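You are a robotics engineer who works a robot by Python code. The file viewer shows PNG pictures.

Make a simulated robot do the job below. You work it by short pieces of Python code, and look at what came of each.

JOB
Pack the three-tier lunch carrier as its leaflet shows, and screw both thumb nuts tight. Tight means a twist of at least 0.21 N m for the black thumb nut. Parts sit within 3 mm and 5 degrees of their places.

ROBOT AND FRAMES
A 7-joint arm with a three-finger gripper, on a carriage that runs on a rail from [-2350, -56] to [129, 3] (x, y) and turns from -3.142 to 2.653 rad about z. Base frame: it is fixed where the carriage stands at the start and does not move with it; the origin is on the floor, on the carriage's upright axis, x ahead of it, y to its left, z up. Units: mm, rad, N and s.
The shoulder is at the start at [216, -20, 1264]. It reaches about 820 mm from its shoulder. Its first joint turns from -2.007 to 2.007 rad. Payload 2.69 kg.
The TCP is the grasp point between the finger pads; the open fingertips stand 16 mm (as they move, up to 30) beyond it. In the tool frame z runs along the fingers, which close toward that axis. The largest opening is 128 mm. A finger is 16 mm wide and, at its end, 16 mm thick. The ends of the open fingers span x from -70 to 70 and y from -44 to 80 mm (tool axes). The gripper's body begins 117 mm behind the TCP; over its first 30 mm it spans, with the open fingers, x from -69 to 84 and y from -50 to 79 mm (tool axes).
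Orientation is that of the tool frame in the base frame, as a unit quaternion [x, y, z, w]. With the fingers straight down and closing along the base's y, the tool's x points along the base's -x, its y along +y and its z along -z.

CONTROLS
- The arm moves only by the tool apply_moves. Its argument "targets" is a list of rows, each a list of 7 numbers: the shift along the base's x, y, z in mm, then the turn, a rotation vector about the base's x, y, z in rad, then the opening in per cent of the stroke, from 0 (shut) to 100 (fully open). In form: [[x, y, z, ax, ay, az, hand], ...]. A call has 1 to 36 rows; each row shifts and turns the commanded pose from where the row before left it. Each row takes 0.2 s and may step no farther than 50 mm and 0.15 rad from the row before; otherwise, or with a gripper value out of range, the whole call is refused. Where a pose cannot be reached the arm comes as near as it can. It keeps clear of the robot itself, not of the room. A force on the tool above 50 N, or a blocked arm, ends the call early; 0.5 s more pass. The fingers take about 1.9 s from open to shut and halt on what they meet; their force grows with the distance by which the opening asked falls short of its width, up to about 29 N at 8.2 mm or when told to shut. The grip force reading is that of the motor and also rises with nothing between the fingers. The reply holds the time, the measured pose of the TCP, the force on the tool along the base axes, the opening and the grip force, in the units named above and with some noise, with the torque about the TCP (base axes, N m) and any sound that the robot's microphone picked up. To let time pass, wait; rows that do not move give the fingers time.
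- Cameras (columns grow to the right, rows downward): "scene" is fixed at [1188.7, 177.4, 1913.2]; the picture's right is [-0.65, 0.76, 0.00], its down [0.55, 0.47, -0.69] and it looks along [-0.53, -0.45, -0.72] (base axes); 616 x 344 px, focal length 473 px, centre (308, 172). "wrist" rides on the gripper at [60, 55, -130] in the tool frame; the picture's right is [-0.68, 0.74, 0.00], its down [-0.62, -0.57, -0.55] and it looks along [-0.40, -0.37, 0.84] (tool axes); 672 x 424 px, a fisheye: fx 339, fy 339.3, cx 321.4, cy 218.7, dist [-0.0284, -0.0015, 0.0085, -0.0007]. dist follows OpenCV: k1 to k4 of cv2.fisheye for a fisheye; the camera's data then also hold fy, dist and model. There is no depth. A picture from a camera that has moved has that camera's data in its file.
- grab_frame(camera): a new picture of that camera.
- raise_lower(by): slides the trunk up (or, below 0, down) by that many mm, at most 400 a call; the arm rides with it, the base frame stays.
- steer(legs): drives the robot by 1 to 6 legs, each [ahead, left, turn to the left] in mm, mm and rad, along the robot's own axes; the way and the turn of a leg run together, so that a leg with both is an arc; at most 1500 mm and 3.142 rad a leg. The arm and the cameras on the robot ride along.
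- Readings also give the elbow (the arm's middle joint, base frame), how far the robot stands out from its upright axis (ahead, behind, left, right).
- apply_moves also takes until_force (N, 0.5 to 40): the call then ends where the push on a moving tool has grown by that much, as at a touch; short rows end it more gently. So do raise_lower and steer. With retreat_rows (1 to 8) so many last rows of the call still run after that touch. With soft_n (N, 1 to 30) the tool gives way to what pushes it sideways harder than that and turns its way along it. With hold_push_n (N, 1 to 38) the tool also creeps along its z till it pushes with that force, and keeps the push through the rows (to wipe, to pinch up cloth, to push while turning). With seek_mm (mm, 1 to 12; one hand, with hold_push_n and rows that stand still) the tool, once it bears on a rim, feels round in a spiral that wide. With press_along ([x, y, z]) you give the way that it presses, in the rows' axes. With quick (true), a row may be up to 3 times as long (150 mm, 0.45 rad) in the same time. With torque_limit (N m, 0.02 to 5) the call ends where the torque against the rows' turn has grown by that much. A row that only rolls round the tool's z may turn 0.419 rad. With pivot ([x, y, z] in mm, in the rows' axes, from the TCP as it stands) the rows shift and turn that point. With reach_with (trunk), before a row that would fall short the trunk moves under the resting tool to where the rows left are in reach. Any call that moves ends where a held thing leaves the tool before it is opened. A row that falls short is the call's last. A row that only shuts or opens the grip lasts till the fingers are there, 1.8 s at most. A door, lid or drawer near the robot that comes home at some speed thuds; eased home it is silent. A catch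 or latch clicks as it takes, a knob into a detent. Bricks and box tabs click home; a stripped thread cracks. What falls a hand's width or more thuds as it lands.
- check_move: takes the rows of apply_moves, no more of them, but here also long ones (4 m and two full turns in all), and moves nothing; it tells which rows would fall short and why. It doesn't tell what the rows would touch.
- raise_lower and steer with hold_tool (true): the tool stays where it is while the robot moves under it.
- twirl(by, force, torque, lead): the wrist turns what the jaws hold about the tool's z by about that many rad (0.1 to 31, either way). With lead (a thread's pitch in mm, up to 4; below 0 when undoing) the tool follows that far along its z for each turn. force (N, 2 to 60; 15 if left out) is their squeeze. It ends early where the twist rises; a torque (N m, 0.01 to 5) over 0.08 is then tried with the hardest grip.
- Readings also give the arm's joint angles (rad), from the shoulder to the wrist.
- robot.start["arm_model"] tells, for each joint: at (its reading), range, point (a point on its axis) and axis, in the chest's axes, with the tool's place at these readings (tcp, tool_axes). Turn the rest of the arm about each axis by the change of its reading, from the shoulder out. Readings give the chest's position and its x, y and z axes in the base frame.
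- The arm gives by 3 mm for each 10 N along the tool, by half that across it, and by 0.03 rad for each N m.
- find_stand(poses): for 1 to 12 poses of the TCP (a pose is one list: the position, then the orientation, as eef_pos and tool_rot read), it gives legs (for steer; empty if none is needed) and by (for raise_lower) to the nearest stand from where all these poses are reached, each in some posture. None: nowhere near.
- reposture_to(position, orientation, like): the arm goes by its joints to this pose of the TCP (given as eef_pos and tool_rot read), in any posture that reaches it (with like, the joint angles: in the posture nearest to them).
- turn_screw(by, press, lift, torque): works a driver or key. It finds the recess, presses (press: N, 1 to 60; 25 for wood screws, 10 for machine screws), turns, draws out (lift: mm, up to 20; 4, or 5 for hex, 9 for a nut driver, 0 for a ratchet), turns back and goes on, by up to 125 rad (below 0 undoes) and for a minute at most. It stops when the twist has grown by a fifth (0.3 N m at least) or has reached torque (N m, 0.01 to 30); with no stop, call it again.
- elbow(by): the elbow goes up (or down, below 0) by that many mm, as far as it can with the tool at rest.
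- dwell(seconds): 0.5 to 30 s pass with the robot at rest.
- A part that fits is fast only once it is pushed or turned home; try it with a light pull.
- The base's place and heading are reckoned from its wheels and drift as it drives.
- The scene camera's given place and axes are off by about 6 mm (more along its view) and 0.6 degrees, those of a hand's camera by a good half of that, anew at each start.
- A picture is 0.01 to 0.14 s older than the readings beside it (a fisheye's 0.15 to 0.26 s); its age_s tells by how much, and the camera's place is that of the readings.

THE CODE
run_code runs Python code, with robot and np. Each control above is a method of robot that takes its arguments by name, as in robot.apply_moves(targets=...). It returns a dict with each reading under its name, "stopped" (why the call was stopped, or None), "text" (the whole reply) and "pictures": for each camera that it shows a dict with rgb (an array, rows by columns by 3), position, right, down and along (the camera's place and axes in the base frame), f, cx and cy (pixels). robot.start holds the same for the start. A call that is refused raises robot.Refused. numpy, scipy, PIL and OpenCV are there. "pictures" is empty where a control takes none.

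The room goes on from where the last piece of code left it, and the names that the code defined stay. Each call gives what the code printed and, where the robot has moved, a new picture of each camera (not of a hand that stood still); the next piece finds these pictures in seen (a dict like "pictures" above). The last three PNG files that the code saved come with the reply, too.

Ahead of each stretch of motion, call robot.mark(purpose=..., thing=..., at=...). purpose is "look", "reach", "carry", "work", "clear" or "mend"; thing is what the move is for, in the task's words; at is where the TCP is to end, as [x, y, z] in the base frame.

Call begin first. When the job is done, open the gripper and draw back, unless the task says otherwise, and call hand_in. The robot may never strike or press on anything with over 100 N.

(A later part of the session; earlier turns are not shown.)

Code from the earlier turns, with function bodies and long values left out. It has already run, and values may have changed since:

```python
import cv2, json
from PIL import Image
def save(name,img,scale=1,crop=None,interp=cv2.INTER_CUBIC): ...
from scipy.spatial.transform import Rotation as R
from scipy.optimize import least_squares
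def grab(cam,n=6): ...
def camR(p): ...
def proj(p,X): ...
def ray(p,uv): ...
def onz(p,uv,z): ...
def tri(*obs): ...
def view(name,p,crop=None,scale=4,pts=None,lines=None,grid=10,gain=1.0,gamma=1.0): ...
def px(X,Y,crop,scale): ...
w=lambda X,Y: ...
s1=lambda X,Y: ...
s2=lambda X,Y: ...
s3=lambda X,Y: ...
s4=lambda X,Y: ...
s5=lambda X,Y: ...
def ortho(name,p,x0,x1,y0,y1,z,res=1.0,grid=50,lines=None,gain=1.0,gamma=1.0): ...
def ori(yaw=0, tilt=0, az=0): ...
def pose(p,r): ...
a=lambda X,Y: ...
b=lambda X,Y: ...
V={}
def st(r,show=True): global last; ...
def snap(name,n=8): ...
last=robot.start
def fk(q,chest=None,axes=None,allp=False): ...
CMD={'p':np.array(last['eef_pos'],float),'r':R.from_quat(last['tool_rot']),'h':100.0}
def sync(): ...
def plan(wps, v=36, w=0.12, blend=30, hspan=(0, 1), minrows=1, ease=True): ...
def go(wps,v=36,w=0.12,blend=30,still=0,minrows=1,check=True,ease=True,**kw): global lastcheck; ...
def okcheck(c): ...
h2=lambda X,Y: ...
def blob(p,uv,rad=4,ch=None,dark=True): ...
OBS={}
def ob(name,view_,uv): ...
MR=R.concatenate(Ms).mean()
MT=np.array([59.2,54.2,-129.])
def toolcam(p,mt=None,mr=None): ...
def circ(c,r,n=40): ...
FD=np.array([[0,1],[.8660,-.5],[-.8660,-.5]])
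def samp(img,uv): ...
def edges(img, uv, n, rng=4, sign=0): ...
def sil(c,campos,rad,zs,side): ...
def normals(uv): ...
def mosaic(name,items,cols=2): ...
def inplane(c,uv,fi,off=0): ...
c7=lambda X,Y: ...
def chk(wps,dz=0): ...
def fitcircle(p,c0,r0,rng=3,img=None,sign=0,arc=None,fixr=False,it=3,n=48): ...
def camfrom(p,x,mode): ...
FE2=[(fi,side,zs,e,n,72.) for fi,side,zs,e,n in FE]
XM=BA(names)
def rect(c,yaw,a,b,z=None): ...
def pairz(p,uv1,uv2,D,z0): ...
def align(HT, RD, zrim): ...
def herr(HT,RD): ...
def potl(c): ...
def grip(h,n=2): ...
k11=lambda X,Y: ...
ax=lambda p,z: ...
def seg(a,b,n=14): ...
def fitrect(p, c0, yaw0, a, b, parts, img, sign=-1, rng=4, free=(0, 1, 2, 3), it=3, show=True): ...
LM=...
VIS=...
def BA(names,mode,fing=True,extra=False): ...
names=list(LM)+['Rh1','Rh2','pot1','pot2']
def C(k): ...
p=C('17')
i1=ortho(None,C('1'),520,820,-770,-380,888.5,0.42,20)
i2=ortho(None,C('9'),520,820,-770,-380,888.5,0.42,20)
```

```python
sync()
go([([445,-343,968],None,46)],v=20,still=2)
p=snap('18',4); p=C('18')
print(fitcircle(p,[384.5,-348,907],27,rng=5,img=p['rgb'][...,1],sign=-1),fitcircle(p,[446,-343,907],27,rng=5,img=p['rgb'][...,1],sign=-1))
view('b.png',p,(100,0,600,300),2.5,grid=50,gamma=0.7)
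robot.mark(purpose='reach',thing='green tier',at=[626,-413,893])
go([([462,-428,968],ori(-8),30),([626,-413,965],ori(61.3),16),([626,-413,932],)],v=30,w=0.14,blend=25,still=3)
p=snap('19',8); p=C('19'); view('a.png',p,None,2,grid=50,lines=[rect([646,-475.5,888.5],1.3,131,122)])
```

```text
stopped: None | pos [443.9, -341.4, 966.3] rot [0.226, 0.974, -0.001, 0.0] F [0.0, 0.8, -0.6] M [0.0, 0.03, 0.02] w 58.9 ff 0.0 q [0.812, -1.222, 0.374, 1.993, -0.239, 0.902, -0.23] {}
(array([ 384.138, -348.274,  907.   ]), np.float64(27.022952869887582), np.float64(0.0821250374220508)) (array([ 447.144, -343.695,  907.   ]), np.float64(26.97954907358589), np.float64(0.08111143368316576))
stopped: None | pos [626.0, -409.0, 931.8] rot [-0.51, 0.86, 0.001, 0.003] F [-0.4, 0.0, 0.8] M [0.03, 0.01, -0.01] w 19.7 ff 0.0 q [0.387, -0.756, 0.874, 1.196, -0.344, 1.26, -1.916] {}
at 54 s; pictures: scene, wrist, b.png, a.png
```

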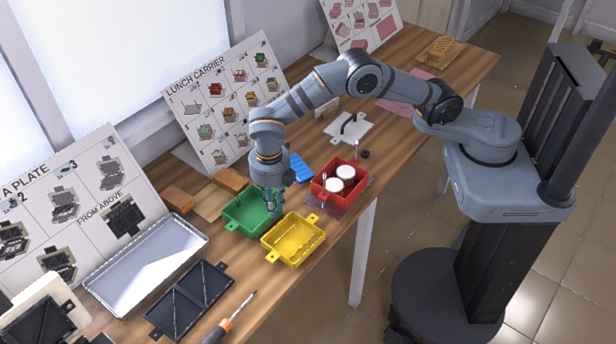

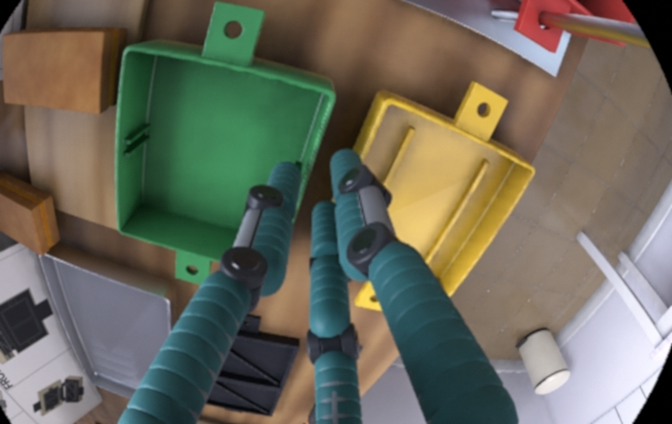

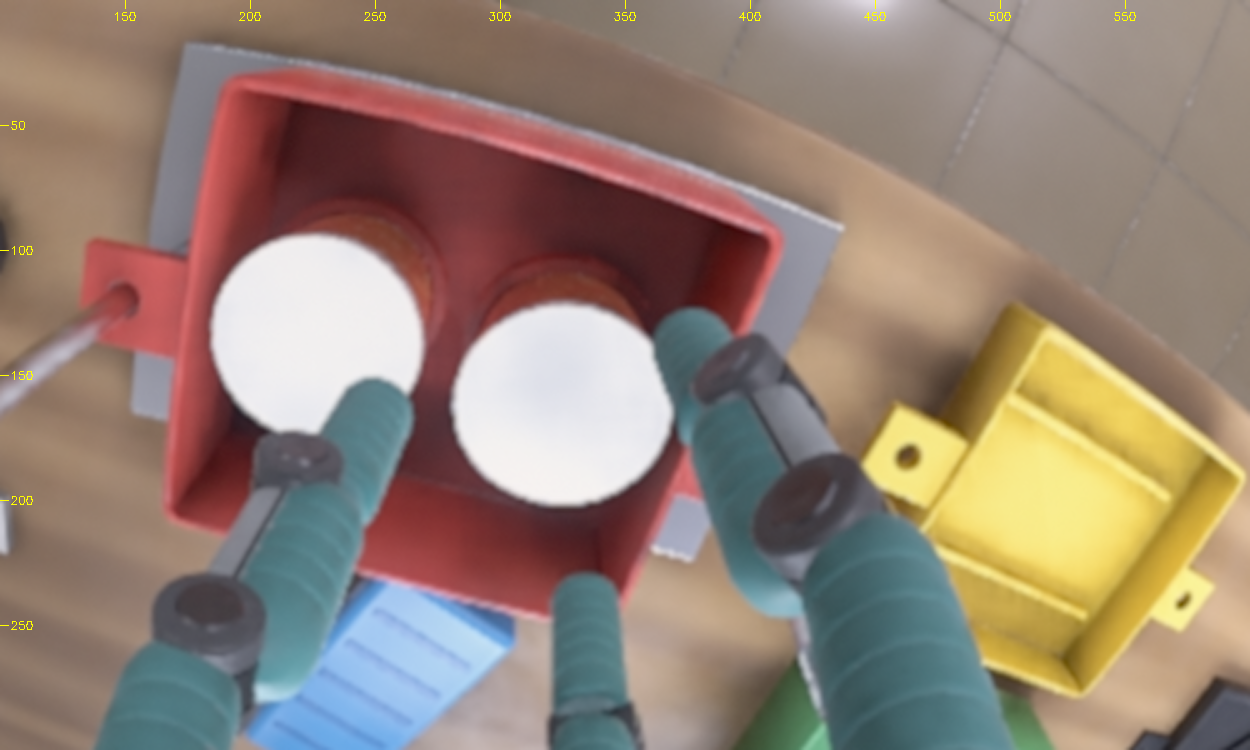

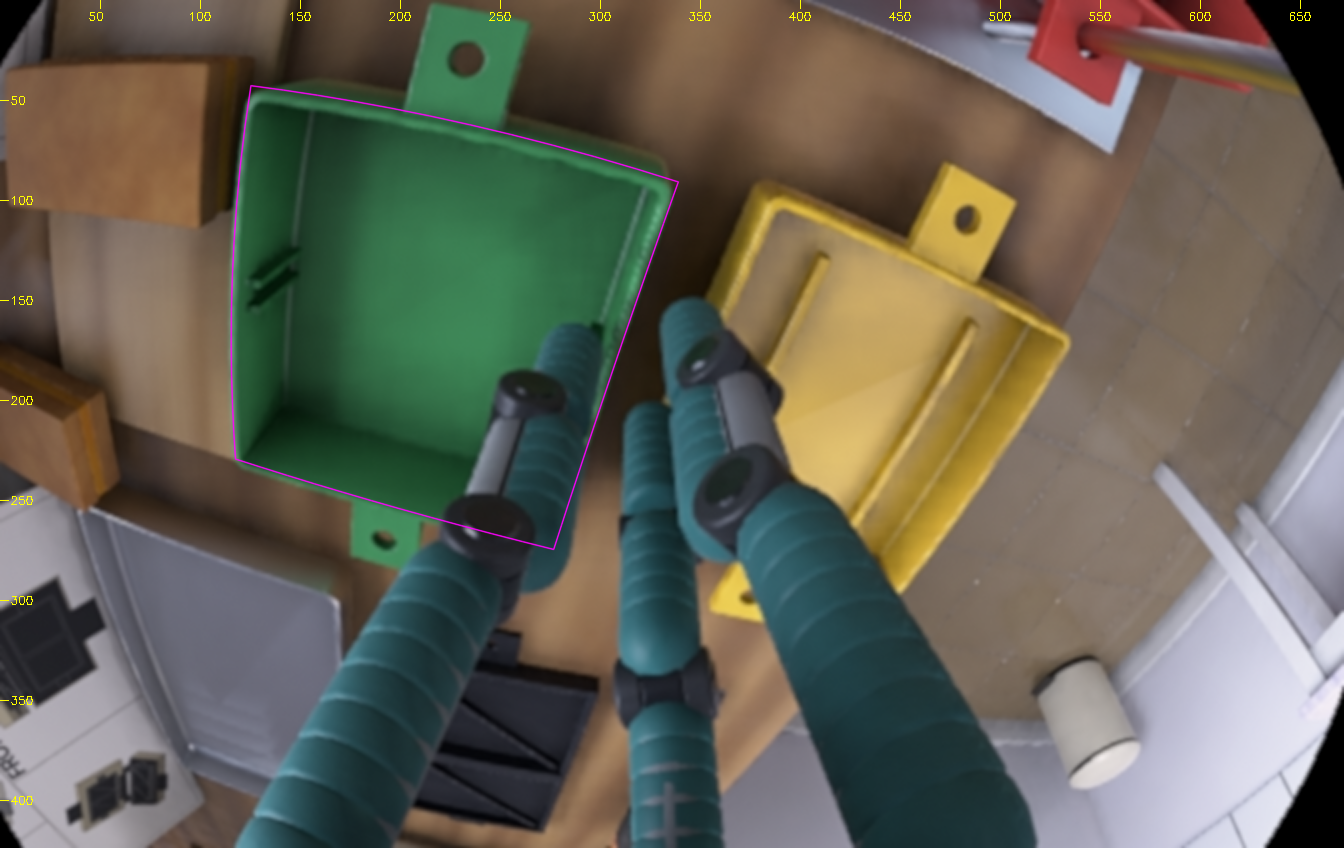

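```python
p=C('19'); print(p['tcp'],p['eef'])
grn=p['rgb'][...,1]-p['rgb'][...,0]
def holes(p,uvs,z,img,sign=1,rng=3):
    out=[]
    for uv in uvs:
        c,r_,e=fitcircle(p,onz(p,uv,z)[0],4.75,rng=rng,img=img,sign=sign); print('hole',c,round(r_,2),round(e,2)); out.append(proj(p,c)[0])
    return pairz(p,out[0],out[1],164,z)
H=holes(p,[h2(466,59),h2(384,539)],888.5,grn); print(H,H.mean(0),np.degrees(np.arctan2(*(H[1]-H[0])[[1,0]])))
ortho('a.png',p,540,750,-550,-370,H[0,2],0.17,10,gamma=0.7)
print(onz(p,[h2(770,197),h2(712,300),h2(1074,342)],874))
```

```text
[ 625.363 -410.291  931.457] [ 626.  -409.   931.8]
hole [ 563.865 -476.995  888.5  ] 4.56 0.05
hole [ 728.962 -473.156  888.5  ] 4.49 0.13
[[ 563.753 -476.712  889.689]
 [ 727.708 -472.899  889.689]] [ 645.731 -474.806  889.689] 1.3320669046503406
[[ 576.749 -388.501  874.   ]
 [ 612.129 -392.327  874.   ]
 [ 576.708 -265.182  874.   ]]
at 54 s; pictures: a.png
```

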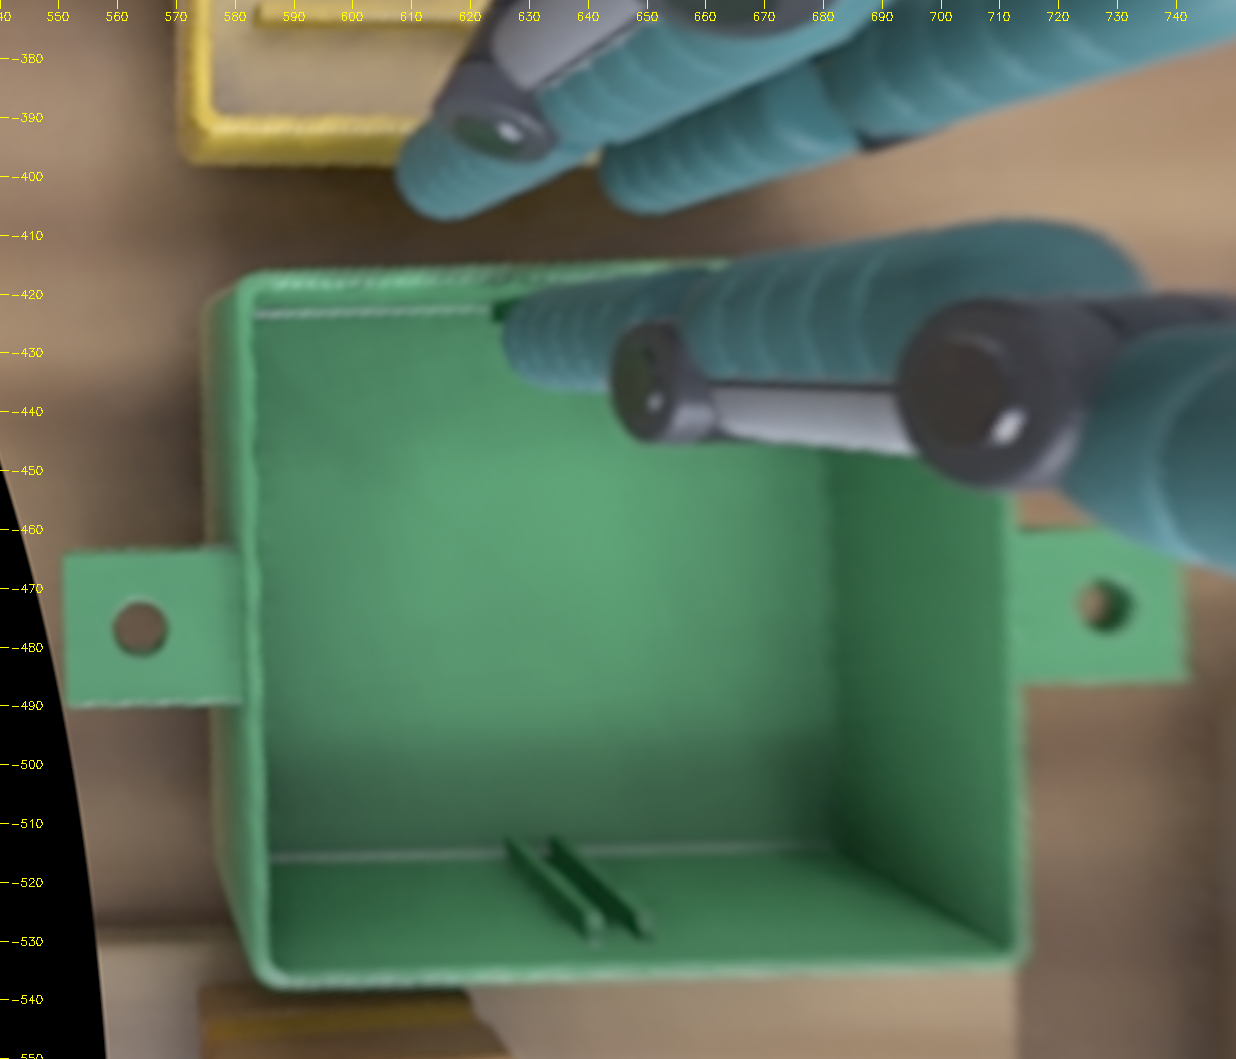

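```python
sync(); c0=CMD['p'].copy()
go([(c0+[-0.5,-2.8,-8],ori(61.3)),([c0[0]-0.5,c0[1]-2.8,891],)],v=12,blend=3,still=1)
grip(0,2)
for i in range(3):
    t0=last['time_s']; st(robot.apply_moves(targets=[[0,0,0,0,0,0,0.0]]*(i+1),until_force=5)); print(last['time_s']-t0)
p=snap('20',8); p=C('20'); view('a.png',p,None,2,grid=50)
```

```text
stopped: None | pos [624.1, -415.5, 889.6] rot [-0.51, 0.86, 0.001, -0.002] F [-0.2, -0.2, 0.1] M [-0.01, 0.02, 0.0] w 19.7 ff 0.0 q [0.435, -0.81, 0.97, 1.175, -0.325, 1.171, -1.876] {}
stopped: None | pos [623.6, -415.4, 889.7] rot [-0.51, 0.86, 0.001, -0.002] F [0.3, 0.3, 0.3] M [-0.03, 0.02, -0.01] w 8.5 ff 28.7 q [0.436, -0.812, 0.97, 1.176, -0.325, 1.171, -1.876] {}
stopped: None | pos [623.6, -415.4, 889.7] rot [-0.51, 0.86, 0.001, -0.002] F [1.0, 0.1, 0.2] M [0.01, 0.0, -0.02] w 8.5 ff 29.7 q [0.436, -0.812, 0.97, 1.176, -0.325, 1.171, -1.876] {}
0.3999999999999986
stopped: None | pos [623.7, -415.3, 889.7] rot [-0.51, 0.86, 0.001, -0.002] F [1.2, 0.1, 0.8] M [-0.05, -0.03, 0.01] w 8.5 ff 29.2 q [0.436, -0.812, 0.97, 1.176, -0.325, 1.171, -1.876] {}
0.6000000000000014
stopped: None | pos [623.7, -415.3, 889.7] rot [-0.51, 0.86, 0.001, -0.002] F [1.1, 0.8, 0.3] M [0.02, 0.0, 0.0] w 8.5 ff 28.2 q [0.436, -0.812, 0.97, 1.176, -0.325, 1.171, -1.876] {}
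0.8000000000000043
at 59 s; pictures: scene, wrist, a.png
```

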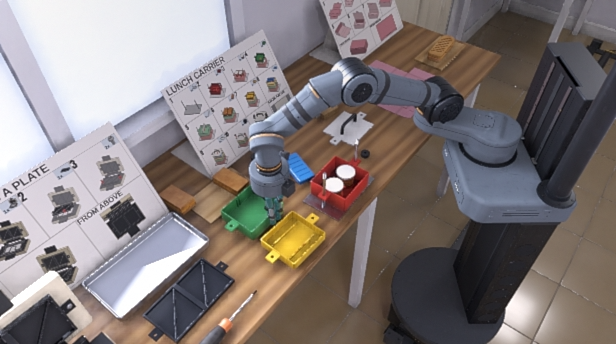

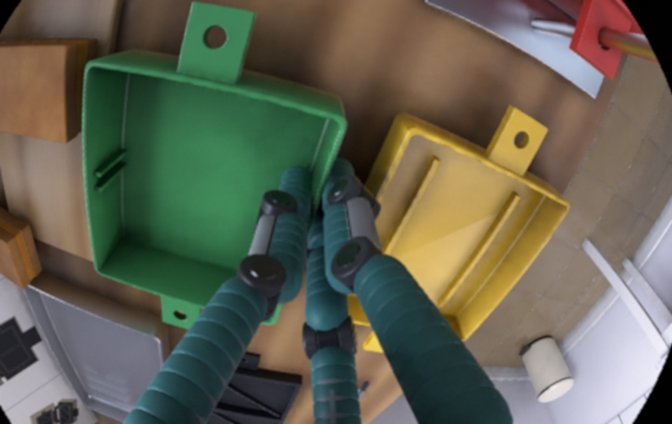

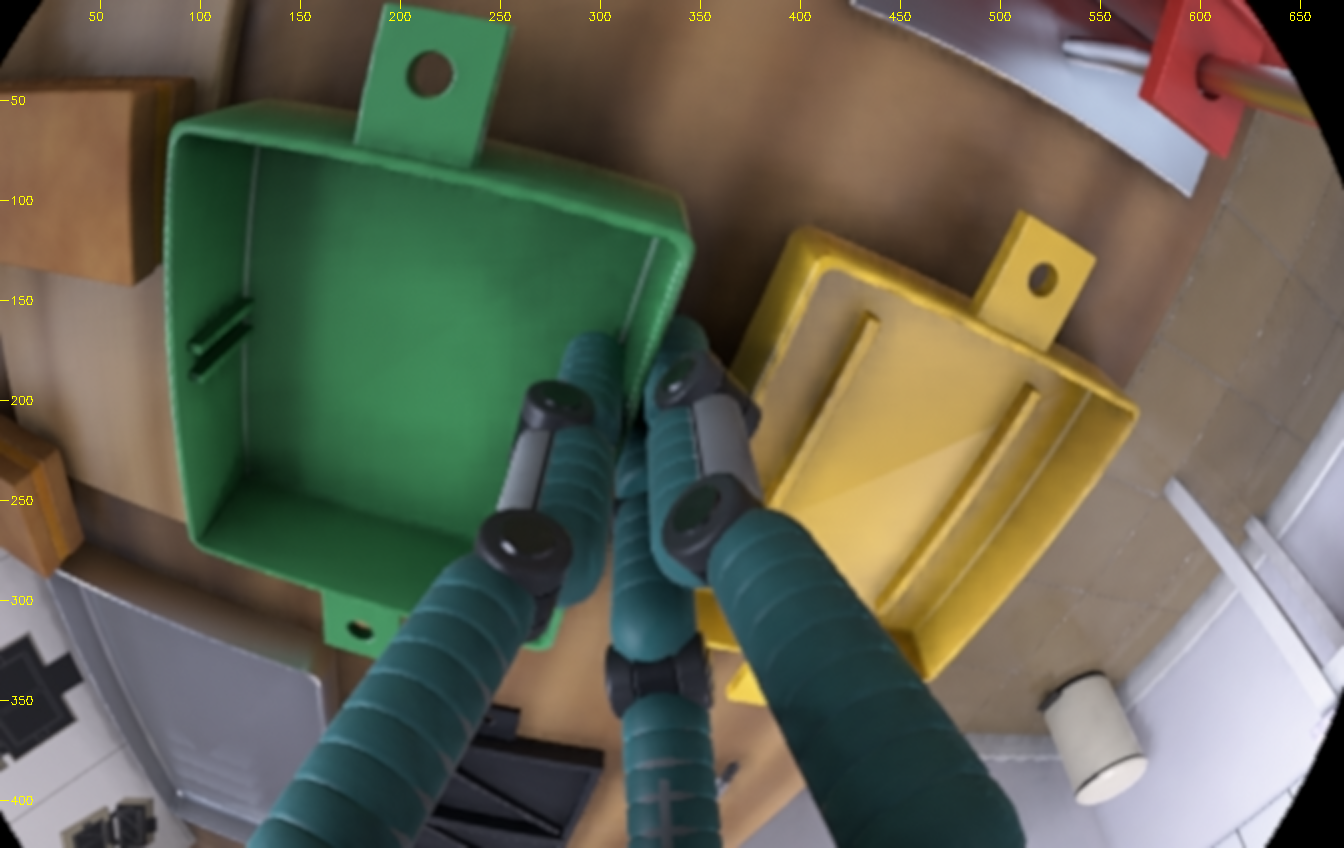

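```python
for k,uv in [('19',h2(966,219)),('20',h2(1042,279))]:
    u=blob(V[k],uv,11,0)
    print(k,[onz(p,u,874)[0] for p in (camfrom(V[k],XM,'eef'),camfrom(V[k],XM,'cam'))])
p=C('20'); grn=p['rgb'][...,1]-p['rgb'][...,0]
H=holes(p,[h2(430,73),h2(360,630)],889.7,grn); print(H); HT=p['rot'].inv().apply(H-p['tcp']); print(HT)
RD=np.array([[332.5,-351.0,997.2],[496.1,-339.5,997.2]])
pos,r_,yaw=align(HT,RD,1006); print(pos,yaw)
# where would the tips show for side offsets
for off in (-26,26):
    q=toolcam(p,MT+XM[:3],R.from_rotvec(XM[3:6])*MR); print(off,proj(q,r_.inv().apply(RD-(pos+off*np.array([-.07,1,0])))))
```

```text
19 [array([ 558.698, -327.804,  874.   ]), array([ 557.449, -330.887,  874.   ])]
20 [array([ 557.853, -329.46 ,  874.   ]), array([ 556.567, -329.406,  874.   ])]
hole [ 562.189 -478.289  889.7  ] 4.68 0.06
hole [ 724.738 -473.738  889.7  ] 4.56 0.18
[[ 562.323 -478.612  888.594]
 [ 726.258 -474.021  888.594]]
[[  84.746   22.893    1.322]
 [   2.093 -118.755    0.619]]
[ 390.509 -285.112 1006.971] 63.756776877876746
-26 [[281.126  49.462]
 [221.25  314.92 ]]
26 [[164.949  26.407]
 [148.315 293.409]]
at 59 s; pictures: none, as the robot has not moved
```

```python
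robot.mark(purpose='carry',thing='green tier',at=[390,-285,950])
CMD['p']=np.array([624.3,-415.2,890.3])
go([([624.3,-415.2,950],),([585,-360,1060],ori(62)),([388.7,-259,1060],ori(63.8)),([388.7,-259,1006],)],v=26,blend=22,still=3)
p=snap('21',8); p=C('21'); print(p['tcp']); ls=[circ(x,3.2) for x in RD]
mosaic('a.png',[(p,(145,0,245,90),7,dict(lines=ls)),(p,(115,255,215,345),7,dict(lines=ls))])
```

```text
stopped: None | pos [388.4, -258.2, 1004.8] rot [-0.53, 0.848, 0.001, -0.001] F [0.2, -0.3, -1.4] M [0.09, 0.03, -0.01] w 7.6 ff 29.1 q [0.723, -1.332, 0.014, 2.32, -0.251, 0.946, -1.618] {}
[ 387.849 -258.347 1004.974]
at 63 s; pictures: scene, wrist, a.png
```

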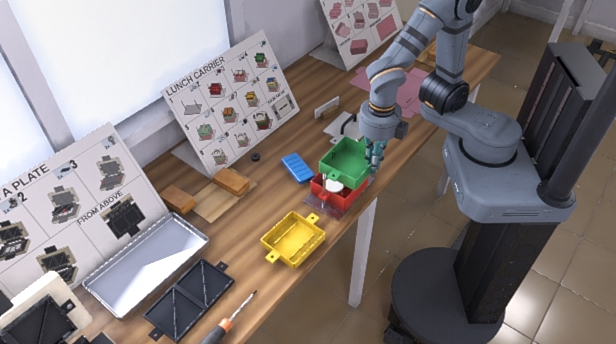

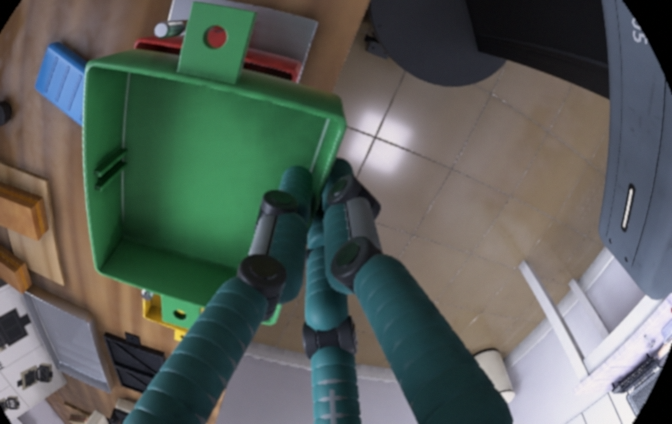

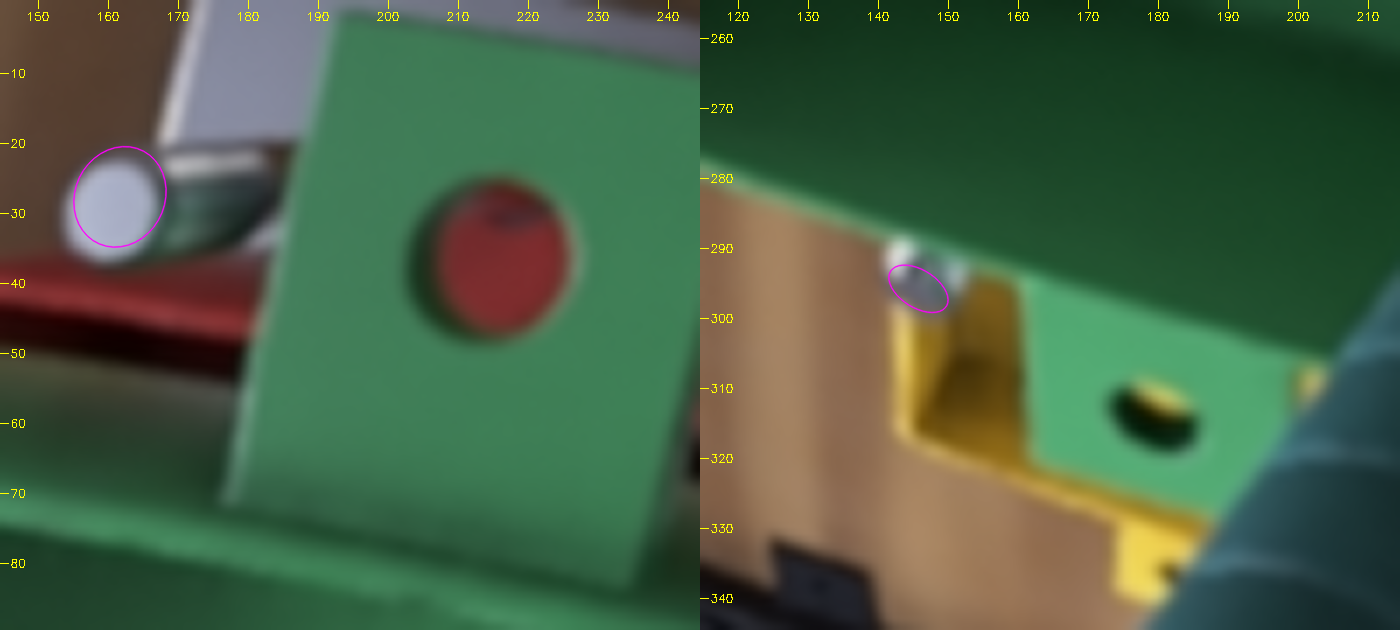

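```python
p=C('21'); grn=p['rgb'][...,1]-p['rgb'][...,0]
H=holes(p,[h2(430,73),h2(360,630)],1004,grn); HT=p['rot'].inv().apply(H-p['tcp']); print(HT)
RDv=pairz(p,px(111,211,(145,0),7),px(921-700,293,(115,255),7),164,997); print(RDv)
RDv=onz(p,[px(111,211,(145,0),7),px(921-700,293,(115,255),7)],997.4); print(RDv)
pos,r_,yaw=align(HT,RDv,1004.5); print(pos,yaw,p['tcp'],CMD['p'])
d=pos-p['tcp']; d[2]=0
go([(CMD['p']+d-0.5*(CMD['p']-p['tcp'])*[1,1,0],r_)],v=10,still=3)
p=snap('22',8); p=C('22'); print(p['tcp']+p['rot'].apply(HT)-RDv); ls=[circ(x,3.1) for x in RDv]
mosaic('a.png',[(p,(175,0,255,80),8,dict(lines=ls)),(p,(140,275,220,355),8,dict(lines=ls))])
```

```text
hole [ 329.619 -323.565 1004.   ] 4.13 0.18
hole [ 493.491 -312.635 1004.   ] 4.61 0.26
[[  84.134   23.696    0.914]
 [   2.43  -118.502    0.538]]
[[ 333.561 -351.45   996.822]
 [ 497.111 -339.299  996.822]]
[[ 333.472 -351.18   997.4  ]
 [ 496.334 -339.08   997.4  ]]
[ 390.888 -285.601 1005.226] 64.36817916904992 [ 387.849 -258.347 1004.974] [ 388.7 -259.  1006. ]
stopped: None | pos [392.3, -284.5, 1005.6] rot [-0.532, 0.847, -0.002, 0.001] F [-0.5, -0.5, -1.5] M [0.1, 0.01, 0.02] w 7.6 ff 29.3 q [0.75, -1.265, 0.059, 2.264, -0.255, 0.951, -1.721] {}
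[[-0.221  0.85   7.091]
 [ 0.474  0.76   7.968]]
at 65 s; pictures: scene, wrist, a.png
```

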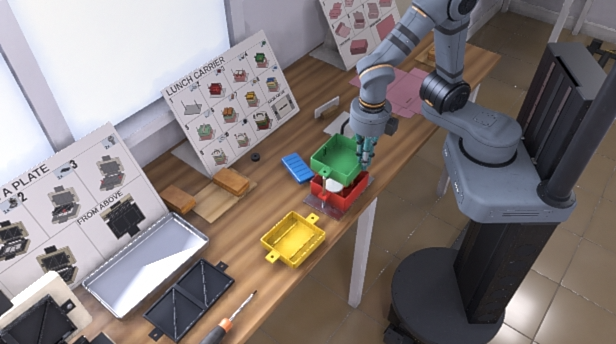

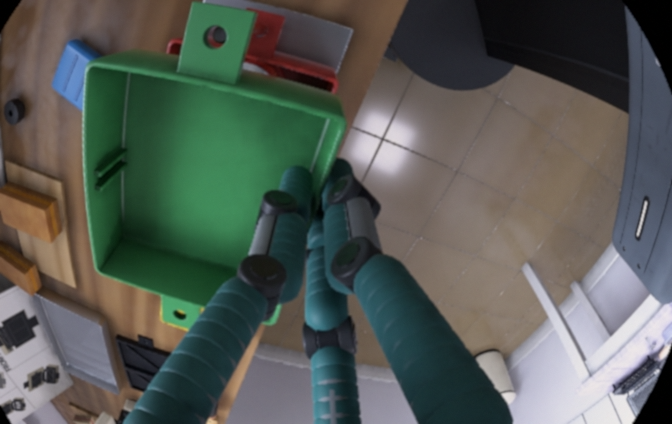

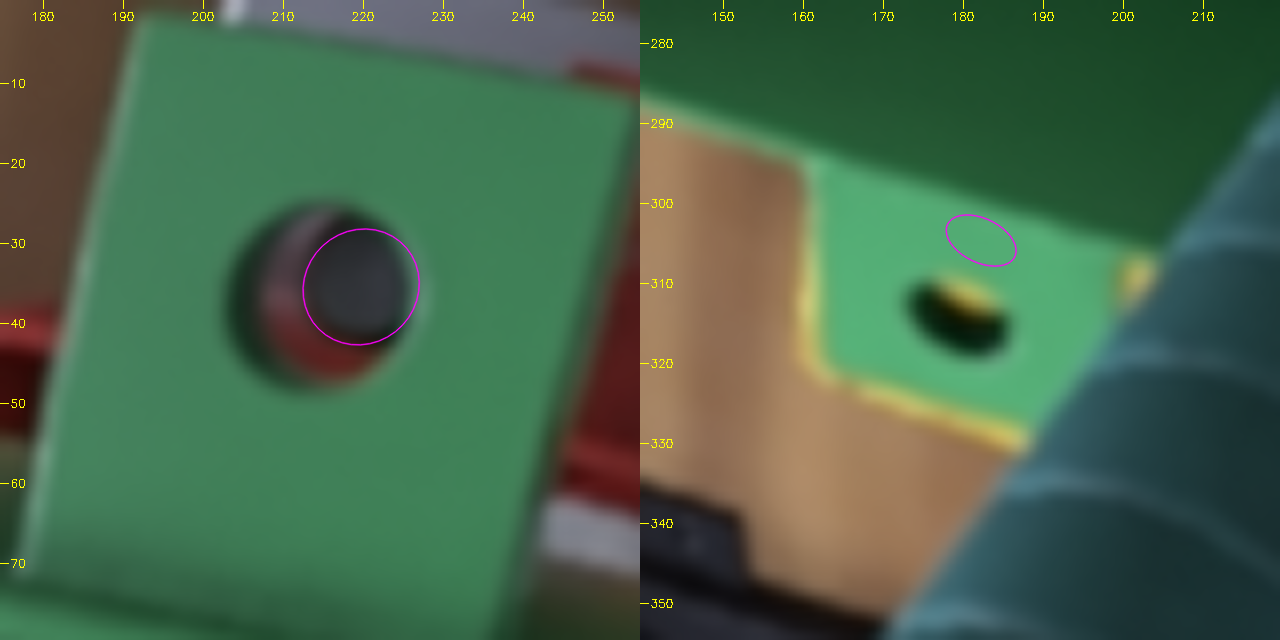

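```python
c0=CMD['p'].copy()
go([(c0+[-0.3,-0.9,-2],),(c0+[-0.3,-0.9,-8.5],)],v=2,blend=1,ease=False,until_force=4,still=2)
print(last['text'])
p=snap('23',8); p=C('23'); print(p['tcp']+p['rot'].apply(HT)-RDv); ls=[circ(x,3.1) for x in RDv]
mosaic('a.png',[(p,(175,0,255,80),8,dict(lines=ls)),(p,(140,275,220,355),8,dict(lines=ls))])
```

```text
stopped: stopped in row 4: the force on the tool changed by as much as was asked; the commanded pose now lies on the row's line, as far along as the tool got | pos [391.9, -286.2, 1003.2] rot [-0.531, 0.847, -0.002, -0.004] F [-0.7, 0.8, -0.6] M [0.06, 0.02, -0.03] w 7.6 ff 28.6 q [0.747, -1.264, 0.07, 2.264, -0.262, 0.946, -1.707] {}
time_s: 66.2
eef_pos: [391.9, -286.2, 1003.2]
tool_rot: [-0.531, 0.847, -0.002, -0.004]
contact_force: [-0.7, 0.8, -0.6]
moment: [0.06, 0.02, -0.03]
gripper_width: 7.6
finger_force: 28.6
joint angles: [0.747, -1.264, 0.07, 2.264, -0.262, 0.946, -1.707]
elbow: [212.1, -215.2, 1417.4]
joints allow a turn about the tool's z of: [5.411, -1.222]
trunk travel left (down, up): [-752.0, 238.0]
robot x, y, heading: [126.7, 5.0, -0.86]
stands out: [457.0, 1795.0, 242.0, 2158.0]
chest position: [127.8, 2.4, 1135.8]
chest axes: [[0.651, -0.7591, 0.0], [0.7591, 0.651, -0.0001], [0.0001, 0.0001, 1.0]]
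stopped in row 4: the force on the tool changed by as much as was asked; the commanded pose now lies on the row's line, as far along as the tool got
[[-0.474 -0.756  4.9  ]
 [ 0.269 -1.482  4.363]]
at 66 s; pictures: scene, wrist, a.png
```

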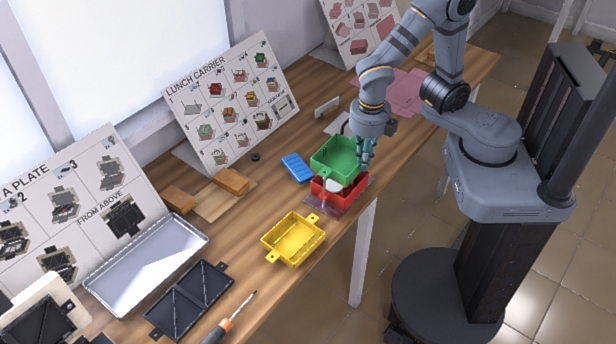

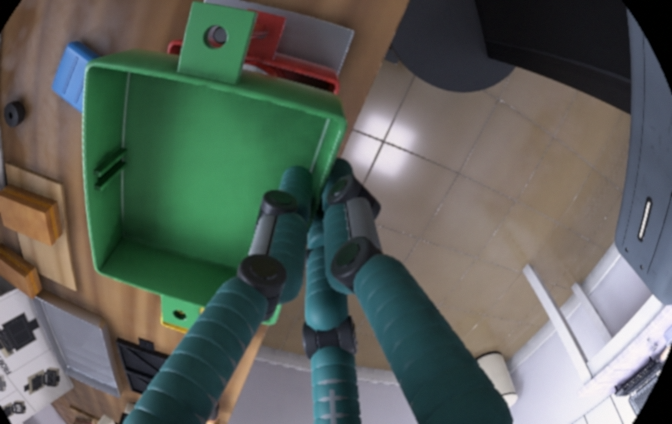

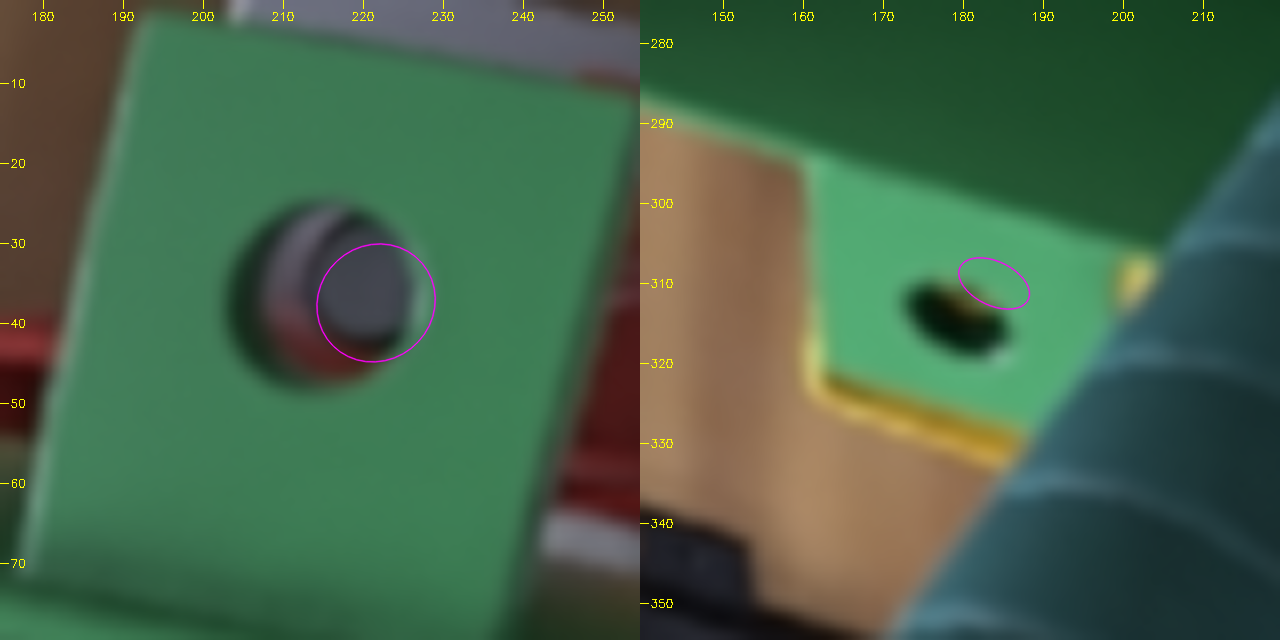

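```python
def rel(d,rv=(0,0,0),n=1): return [[float(a)/n for a in (*d,*rv)]+[float(CMD['h'])]]*n
def run(rows,**kw):
    r=st(robot.apply_moves(targets=rows,**kw)); a=np.array(rows)
    if r['stopped']: sync()
    else:
        CMD['p']=CMD['p']+a[:,:3].sum(0)
        for x in a: CMD['r']=R.from_rotvec(x[3:6])*CMD['r']
    CMD['h']=rows[-1][6]; return r
run(rel([-0.3,0.8,0],[0,0,0.002])+rel([0,0,0])+rel([0,0,-6],n=4)+rel([0,0,0],n=2),until_force=4)
p=snap('24',8); p=C('24'); print(p['tcp']+p['rot'].apply(HT)-RDv); ls=[circ(x,3.1) for x in RDv]
mosaic('a.png',[(p,(175,0,255,80),8,dict(lines=ls,gamma=.7)),(p,(140,275,220,355),8,dict(lines=ls,gamma=.7))])
```

```text
stopped: None | pos [391.0, -285.8, 997.3] rot [-0.533, 0.846, 0.001, 0.0] F [-0.8, 1.7, -0.5] M [0.05, 0.11, -0.08] w 7.6 ff 29.3 q [0.754, -1.262, 0.084, 2.276, -0.241, 0.913, -1.719] {}
[[-0.529 -0.502 -1.642]
 [ 0.145 -0.287 -1.37 ]]
at 68 s; pictures: scene, wrist, a.png
```

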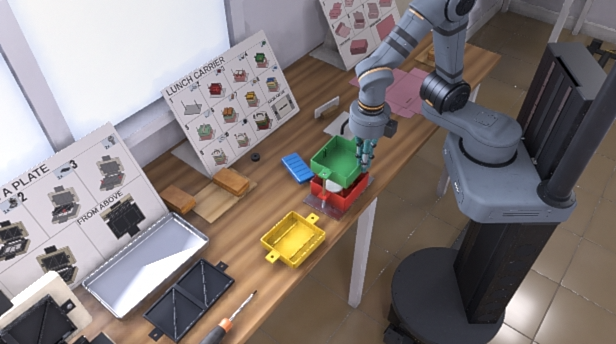

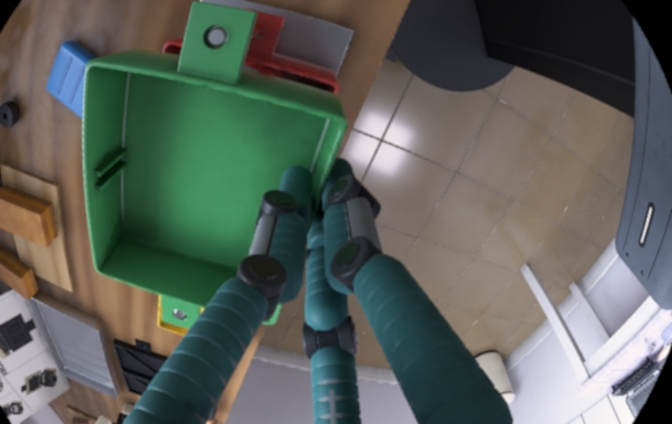

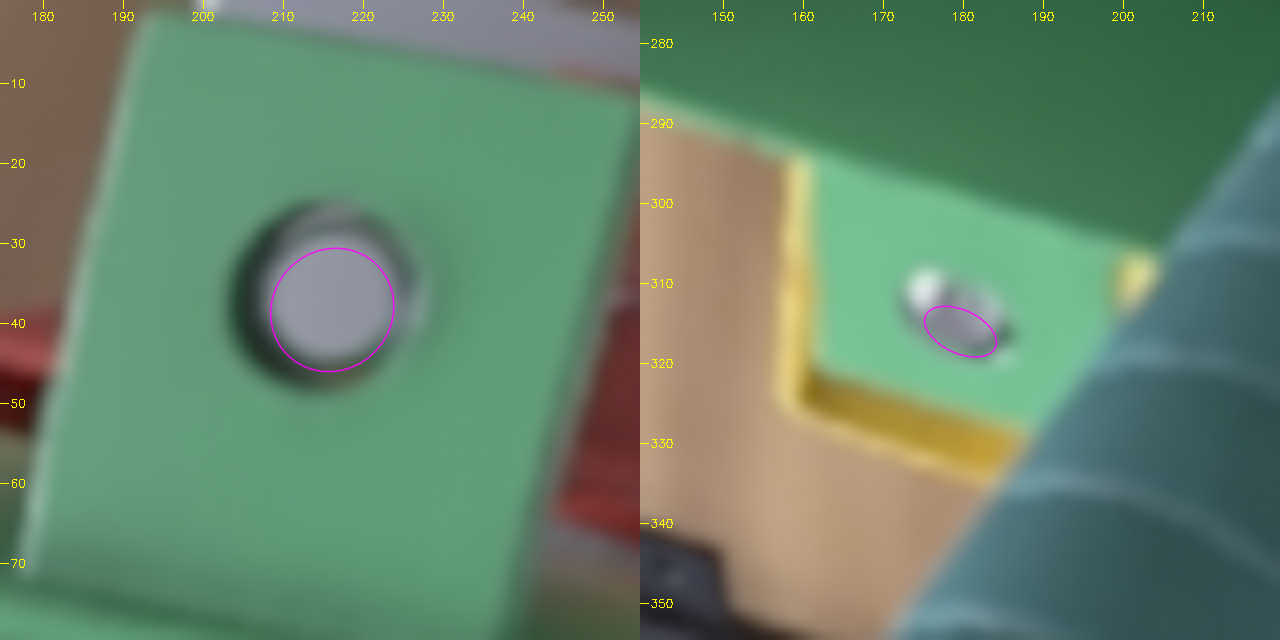

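```python
run(rel([-0.2,0.7,-3])+rel([0,0,-36],n=8)+rel([0,0,-12],n=6),until_force=6)
st(robot.dwell(seconds=0.5)); print(last['mean force'])
p=snap('25',6); view('a.png',p,None,2,grid=50)
```

```text
stopped: stopped in row 4: the force on the tool changed by as much as was asked; the commanded pose now lies on the row's line, as far along as the tool got | pos [390.9, -285.9, 987.9] rot [-0.534, 0.846, 0.0, 0.0] F [-0.8, 1.1, 0.0] M [0.0, 0.05, 0.01] w 7.6 ff 29.0 q [0.756, -1.265, 0.105, 2.297, -0.225, 0.86, -1.705] {}
stopped: None | pos [390.7, -285.8, 987.8] rot [-0.534, 0.845, -0.001, 0.0] F [1.7, -1.2, -0.3] M [0.0, 0.02, -0.05] w 7.6 ff 29.2 q [0.754, -1.269, 0.103, 2.302, -0.229, 0.857, -1.698] {}
[0.38, 0.04, -0.4]
at 70 s; pictures: scene, wrist, a.png
```

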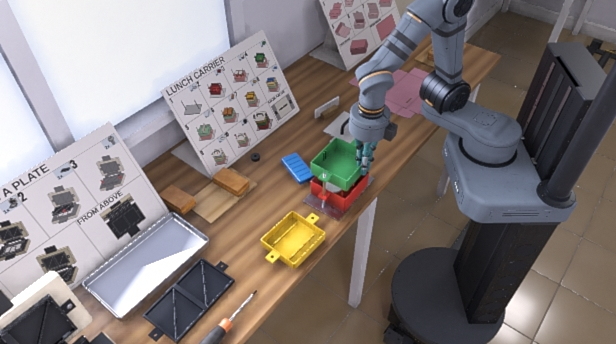

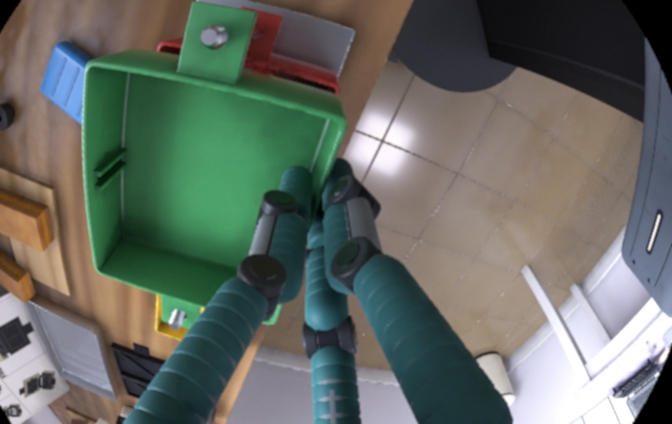

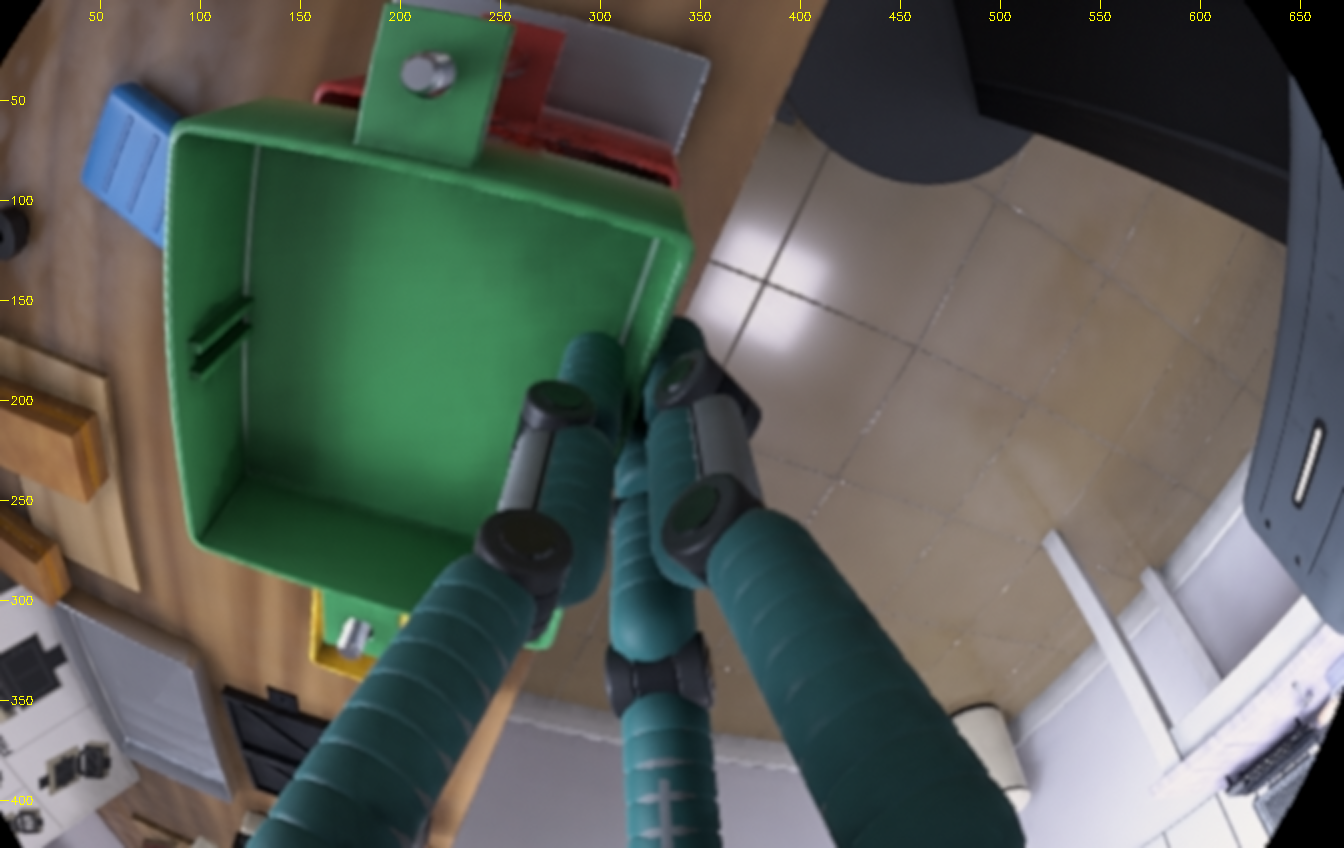

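```python
run(rel([0,0,-28],n=7)+rel([0,0,-12],n=6),until_force=9)
st(robot.dwell(seconds=0.5)); print(last['mean force'])
p=snap('26',6); view('a.png',p,None,2,grid=50)
```

```text
stopped: stopped in row 3: the force on the tool changed by as much as was asked; the commanded pose now lies on the row's line, as far along as the tool got | pos [391.8, -285.5, 987.4] rot [-0.533, 0.846, -0.002, -0.003] F [-0.5, -0.4, 0.2] M [-0.03, 0.17, -0.06] w 7.6 ff 28.7 q [0.75, -1.267, 0.103, 2.304, -0.236, 0.855, -1.686] {}
stopped: None | pos [391.8, -285.4, 987.4] rot [-0.533, 0.846, -0.003, -0.004] F [-0.1, 0.5, 0.5] M [-0.05, 0.14, -0.04] w 7.6 ff 28.0 q [0.75, -1.269, 0.103, 2.306, -0.236, 0.853, -1.682] {}
[-0.14, 0.28, 0.69]
at 71 s; pictures: scene, wrist, a.png
```

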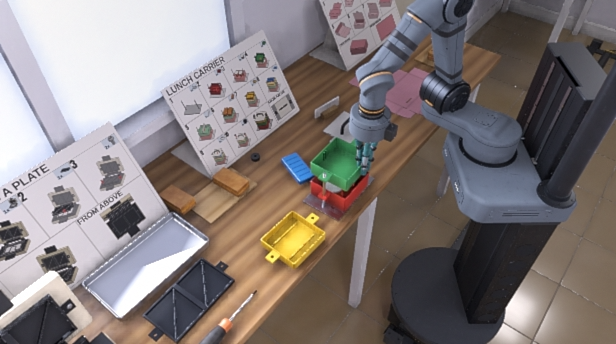

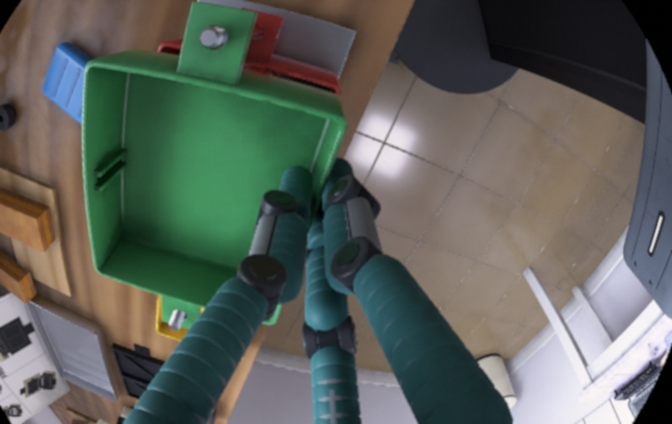

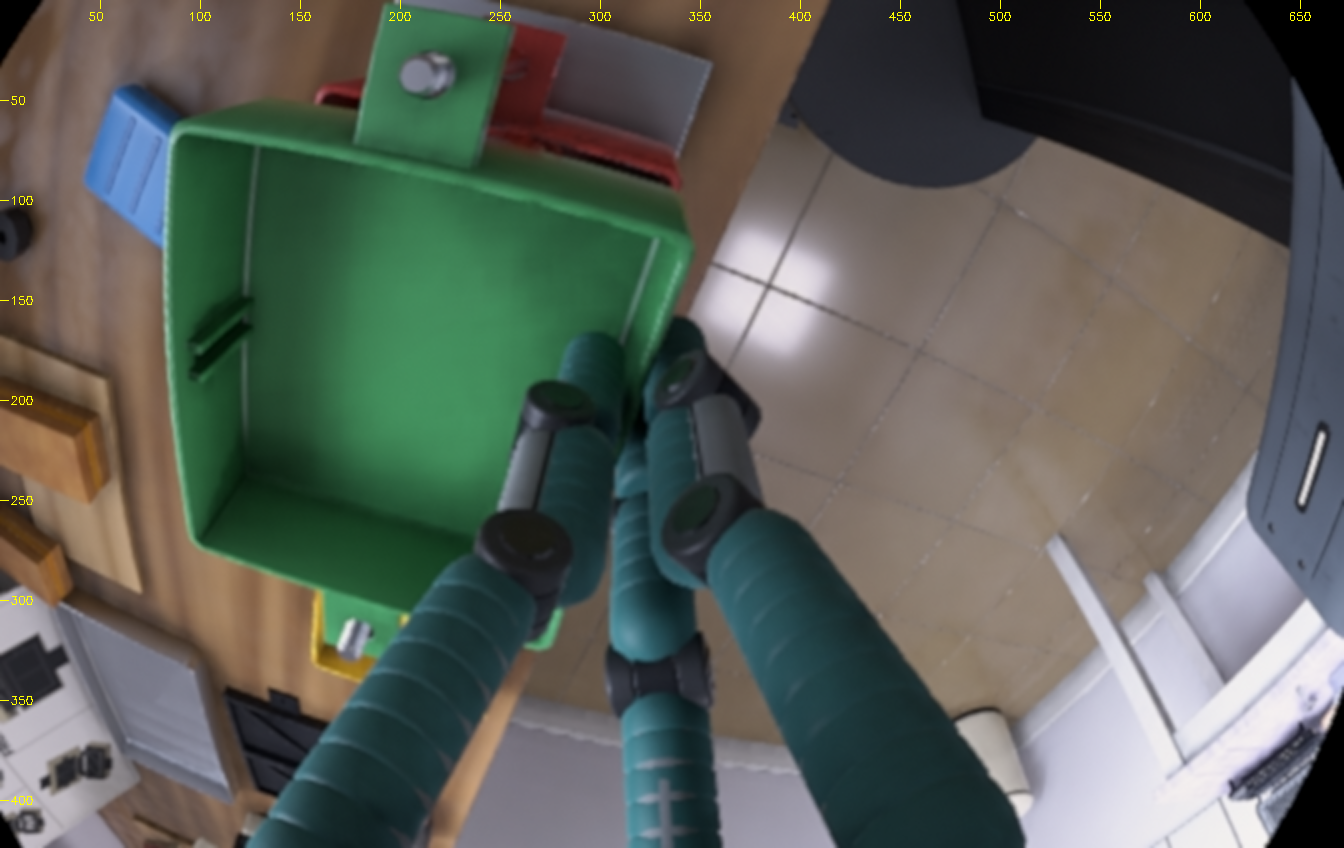

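```python
p=snap('26',16); p=C('26'); q=toolcam(p,MT+XM[:3],R.from_rotvec(XM[3:6])*MR)
p20=C('20'); grn=p20['rgb'][...,1]-p20['rgb'][...,0]
H=holes(p20,[h2(430,73),h2(360,630)],889.7,grn); HT=p20['rot'].inv().apply(H-p20['tcp'])
ls=[circ(h,4.7) for h in HT]+[circ(h-[0,0,11],3.1) for h in HT]
q24=toolcam(V['24'],MT+XM[:3],R.from_rotvec(XM[3:6])*MR)
mosaic('a.png',[(q,(190,12,240,62),12,dict(lines=ls,gamma=.7)),(q,(155,292,205,342),12,dict(lines=ls,gamma=.7)),(q,(190,12,240,62),12,dict(gamma=.7)),(q,(155,292,205,342),12,dict(gamma=.7))])
```

```text
hole [ 562.189 -478.289  889.7  ] 4.68 0.06
hole [ 724.738 -473.738  889.7  ] 4.56 0.18
at 71 s; pictures: a.png
```

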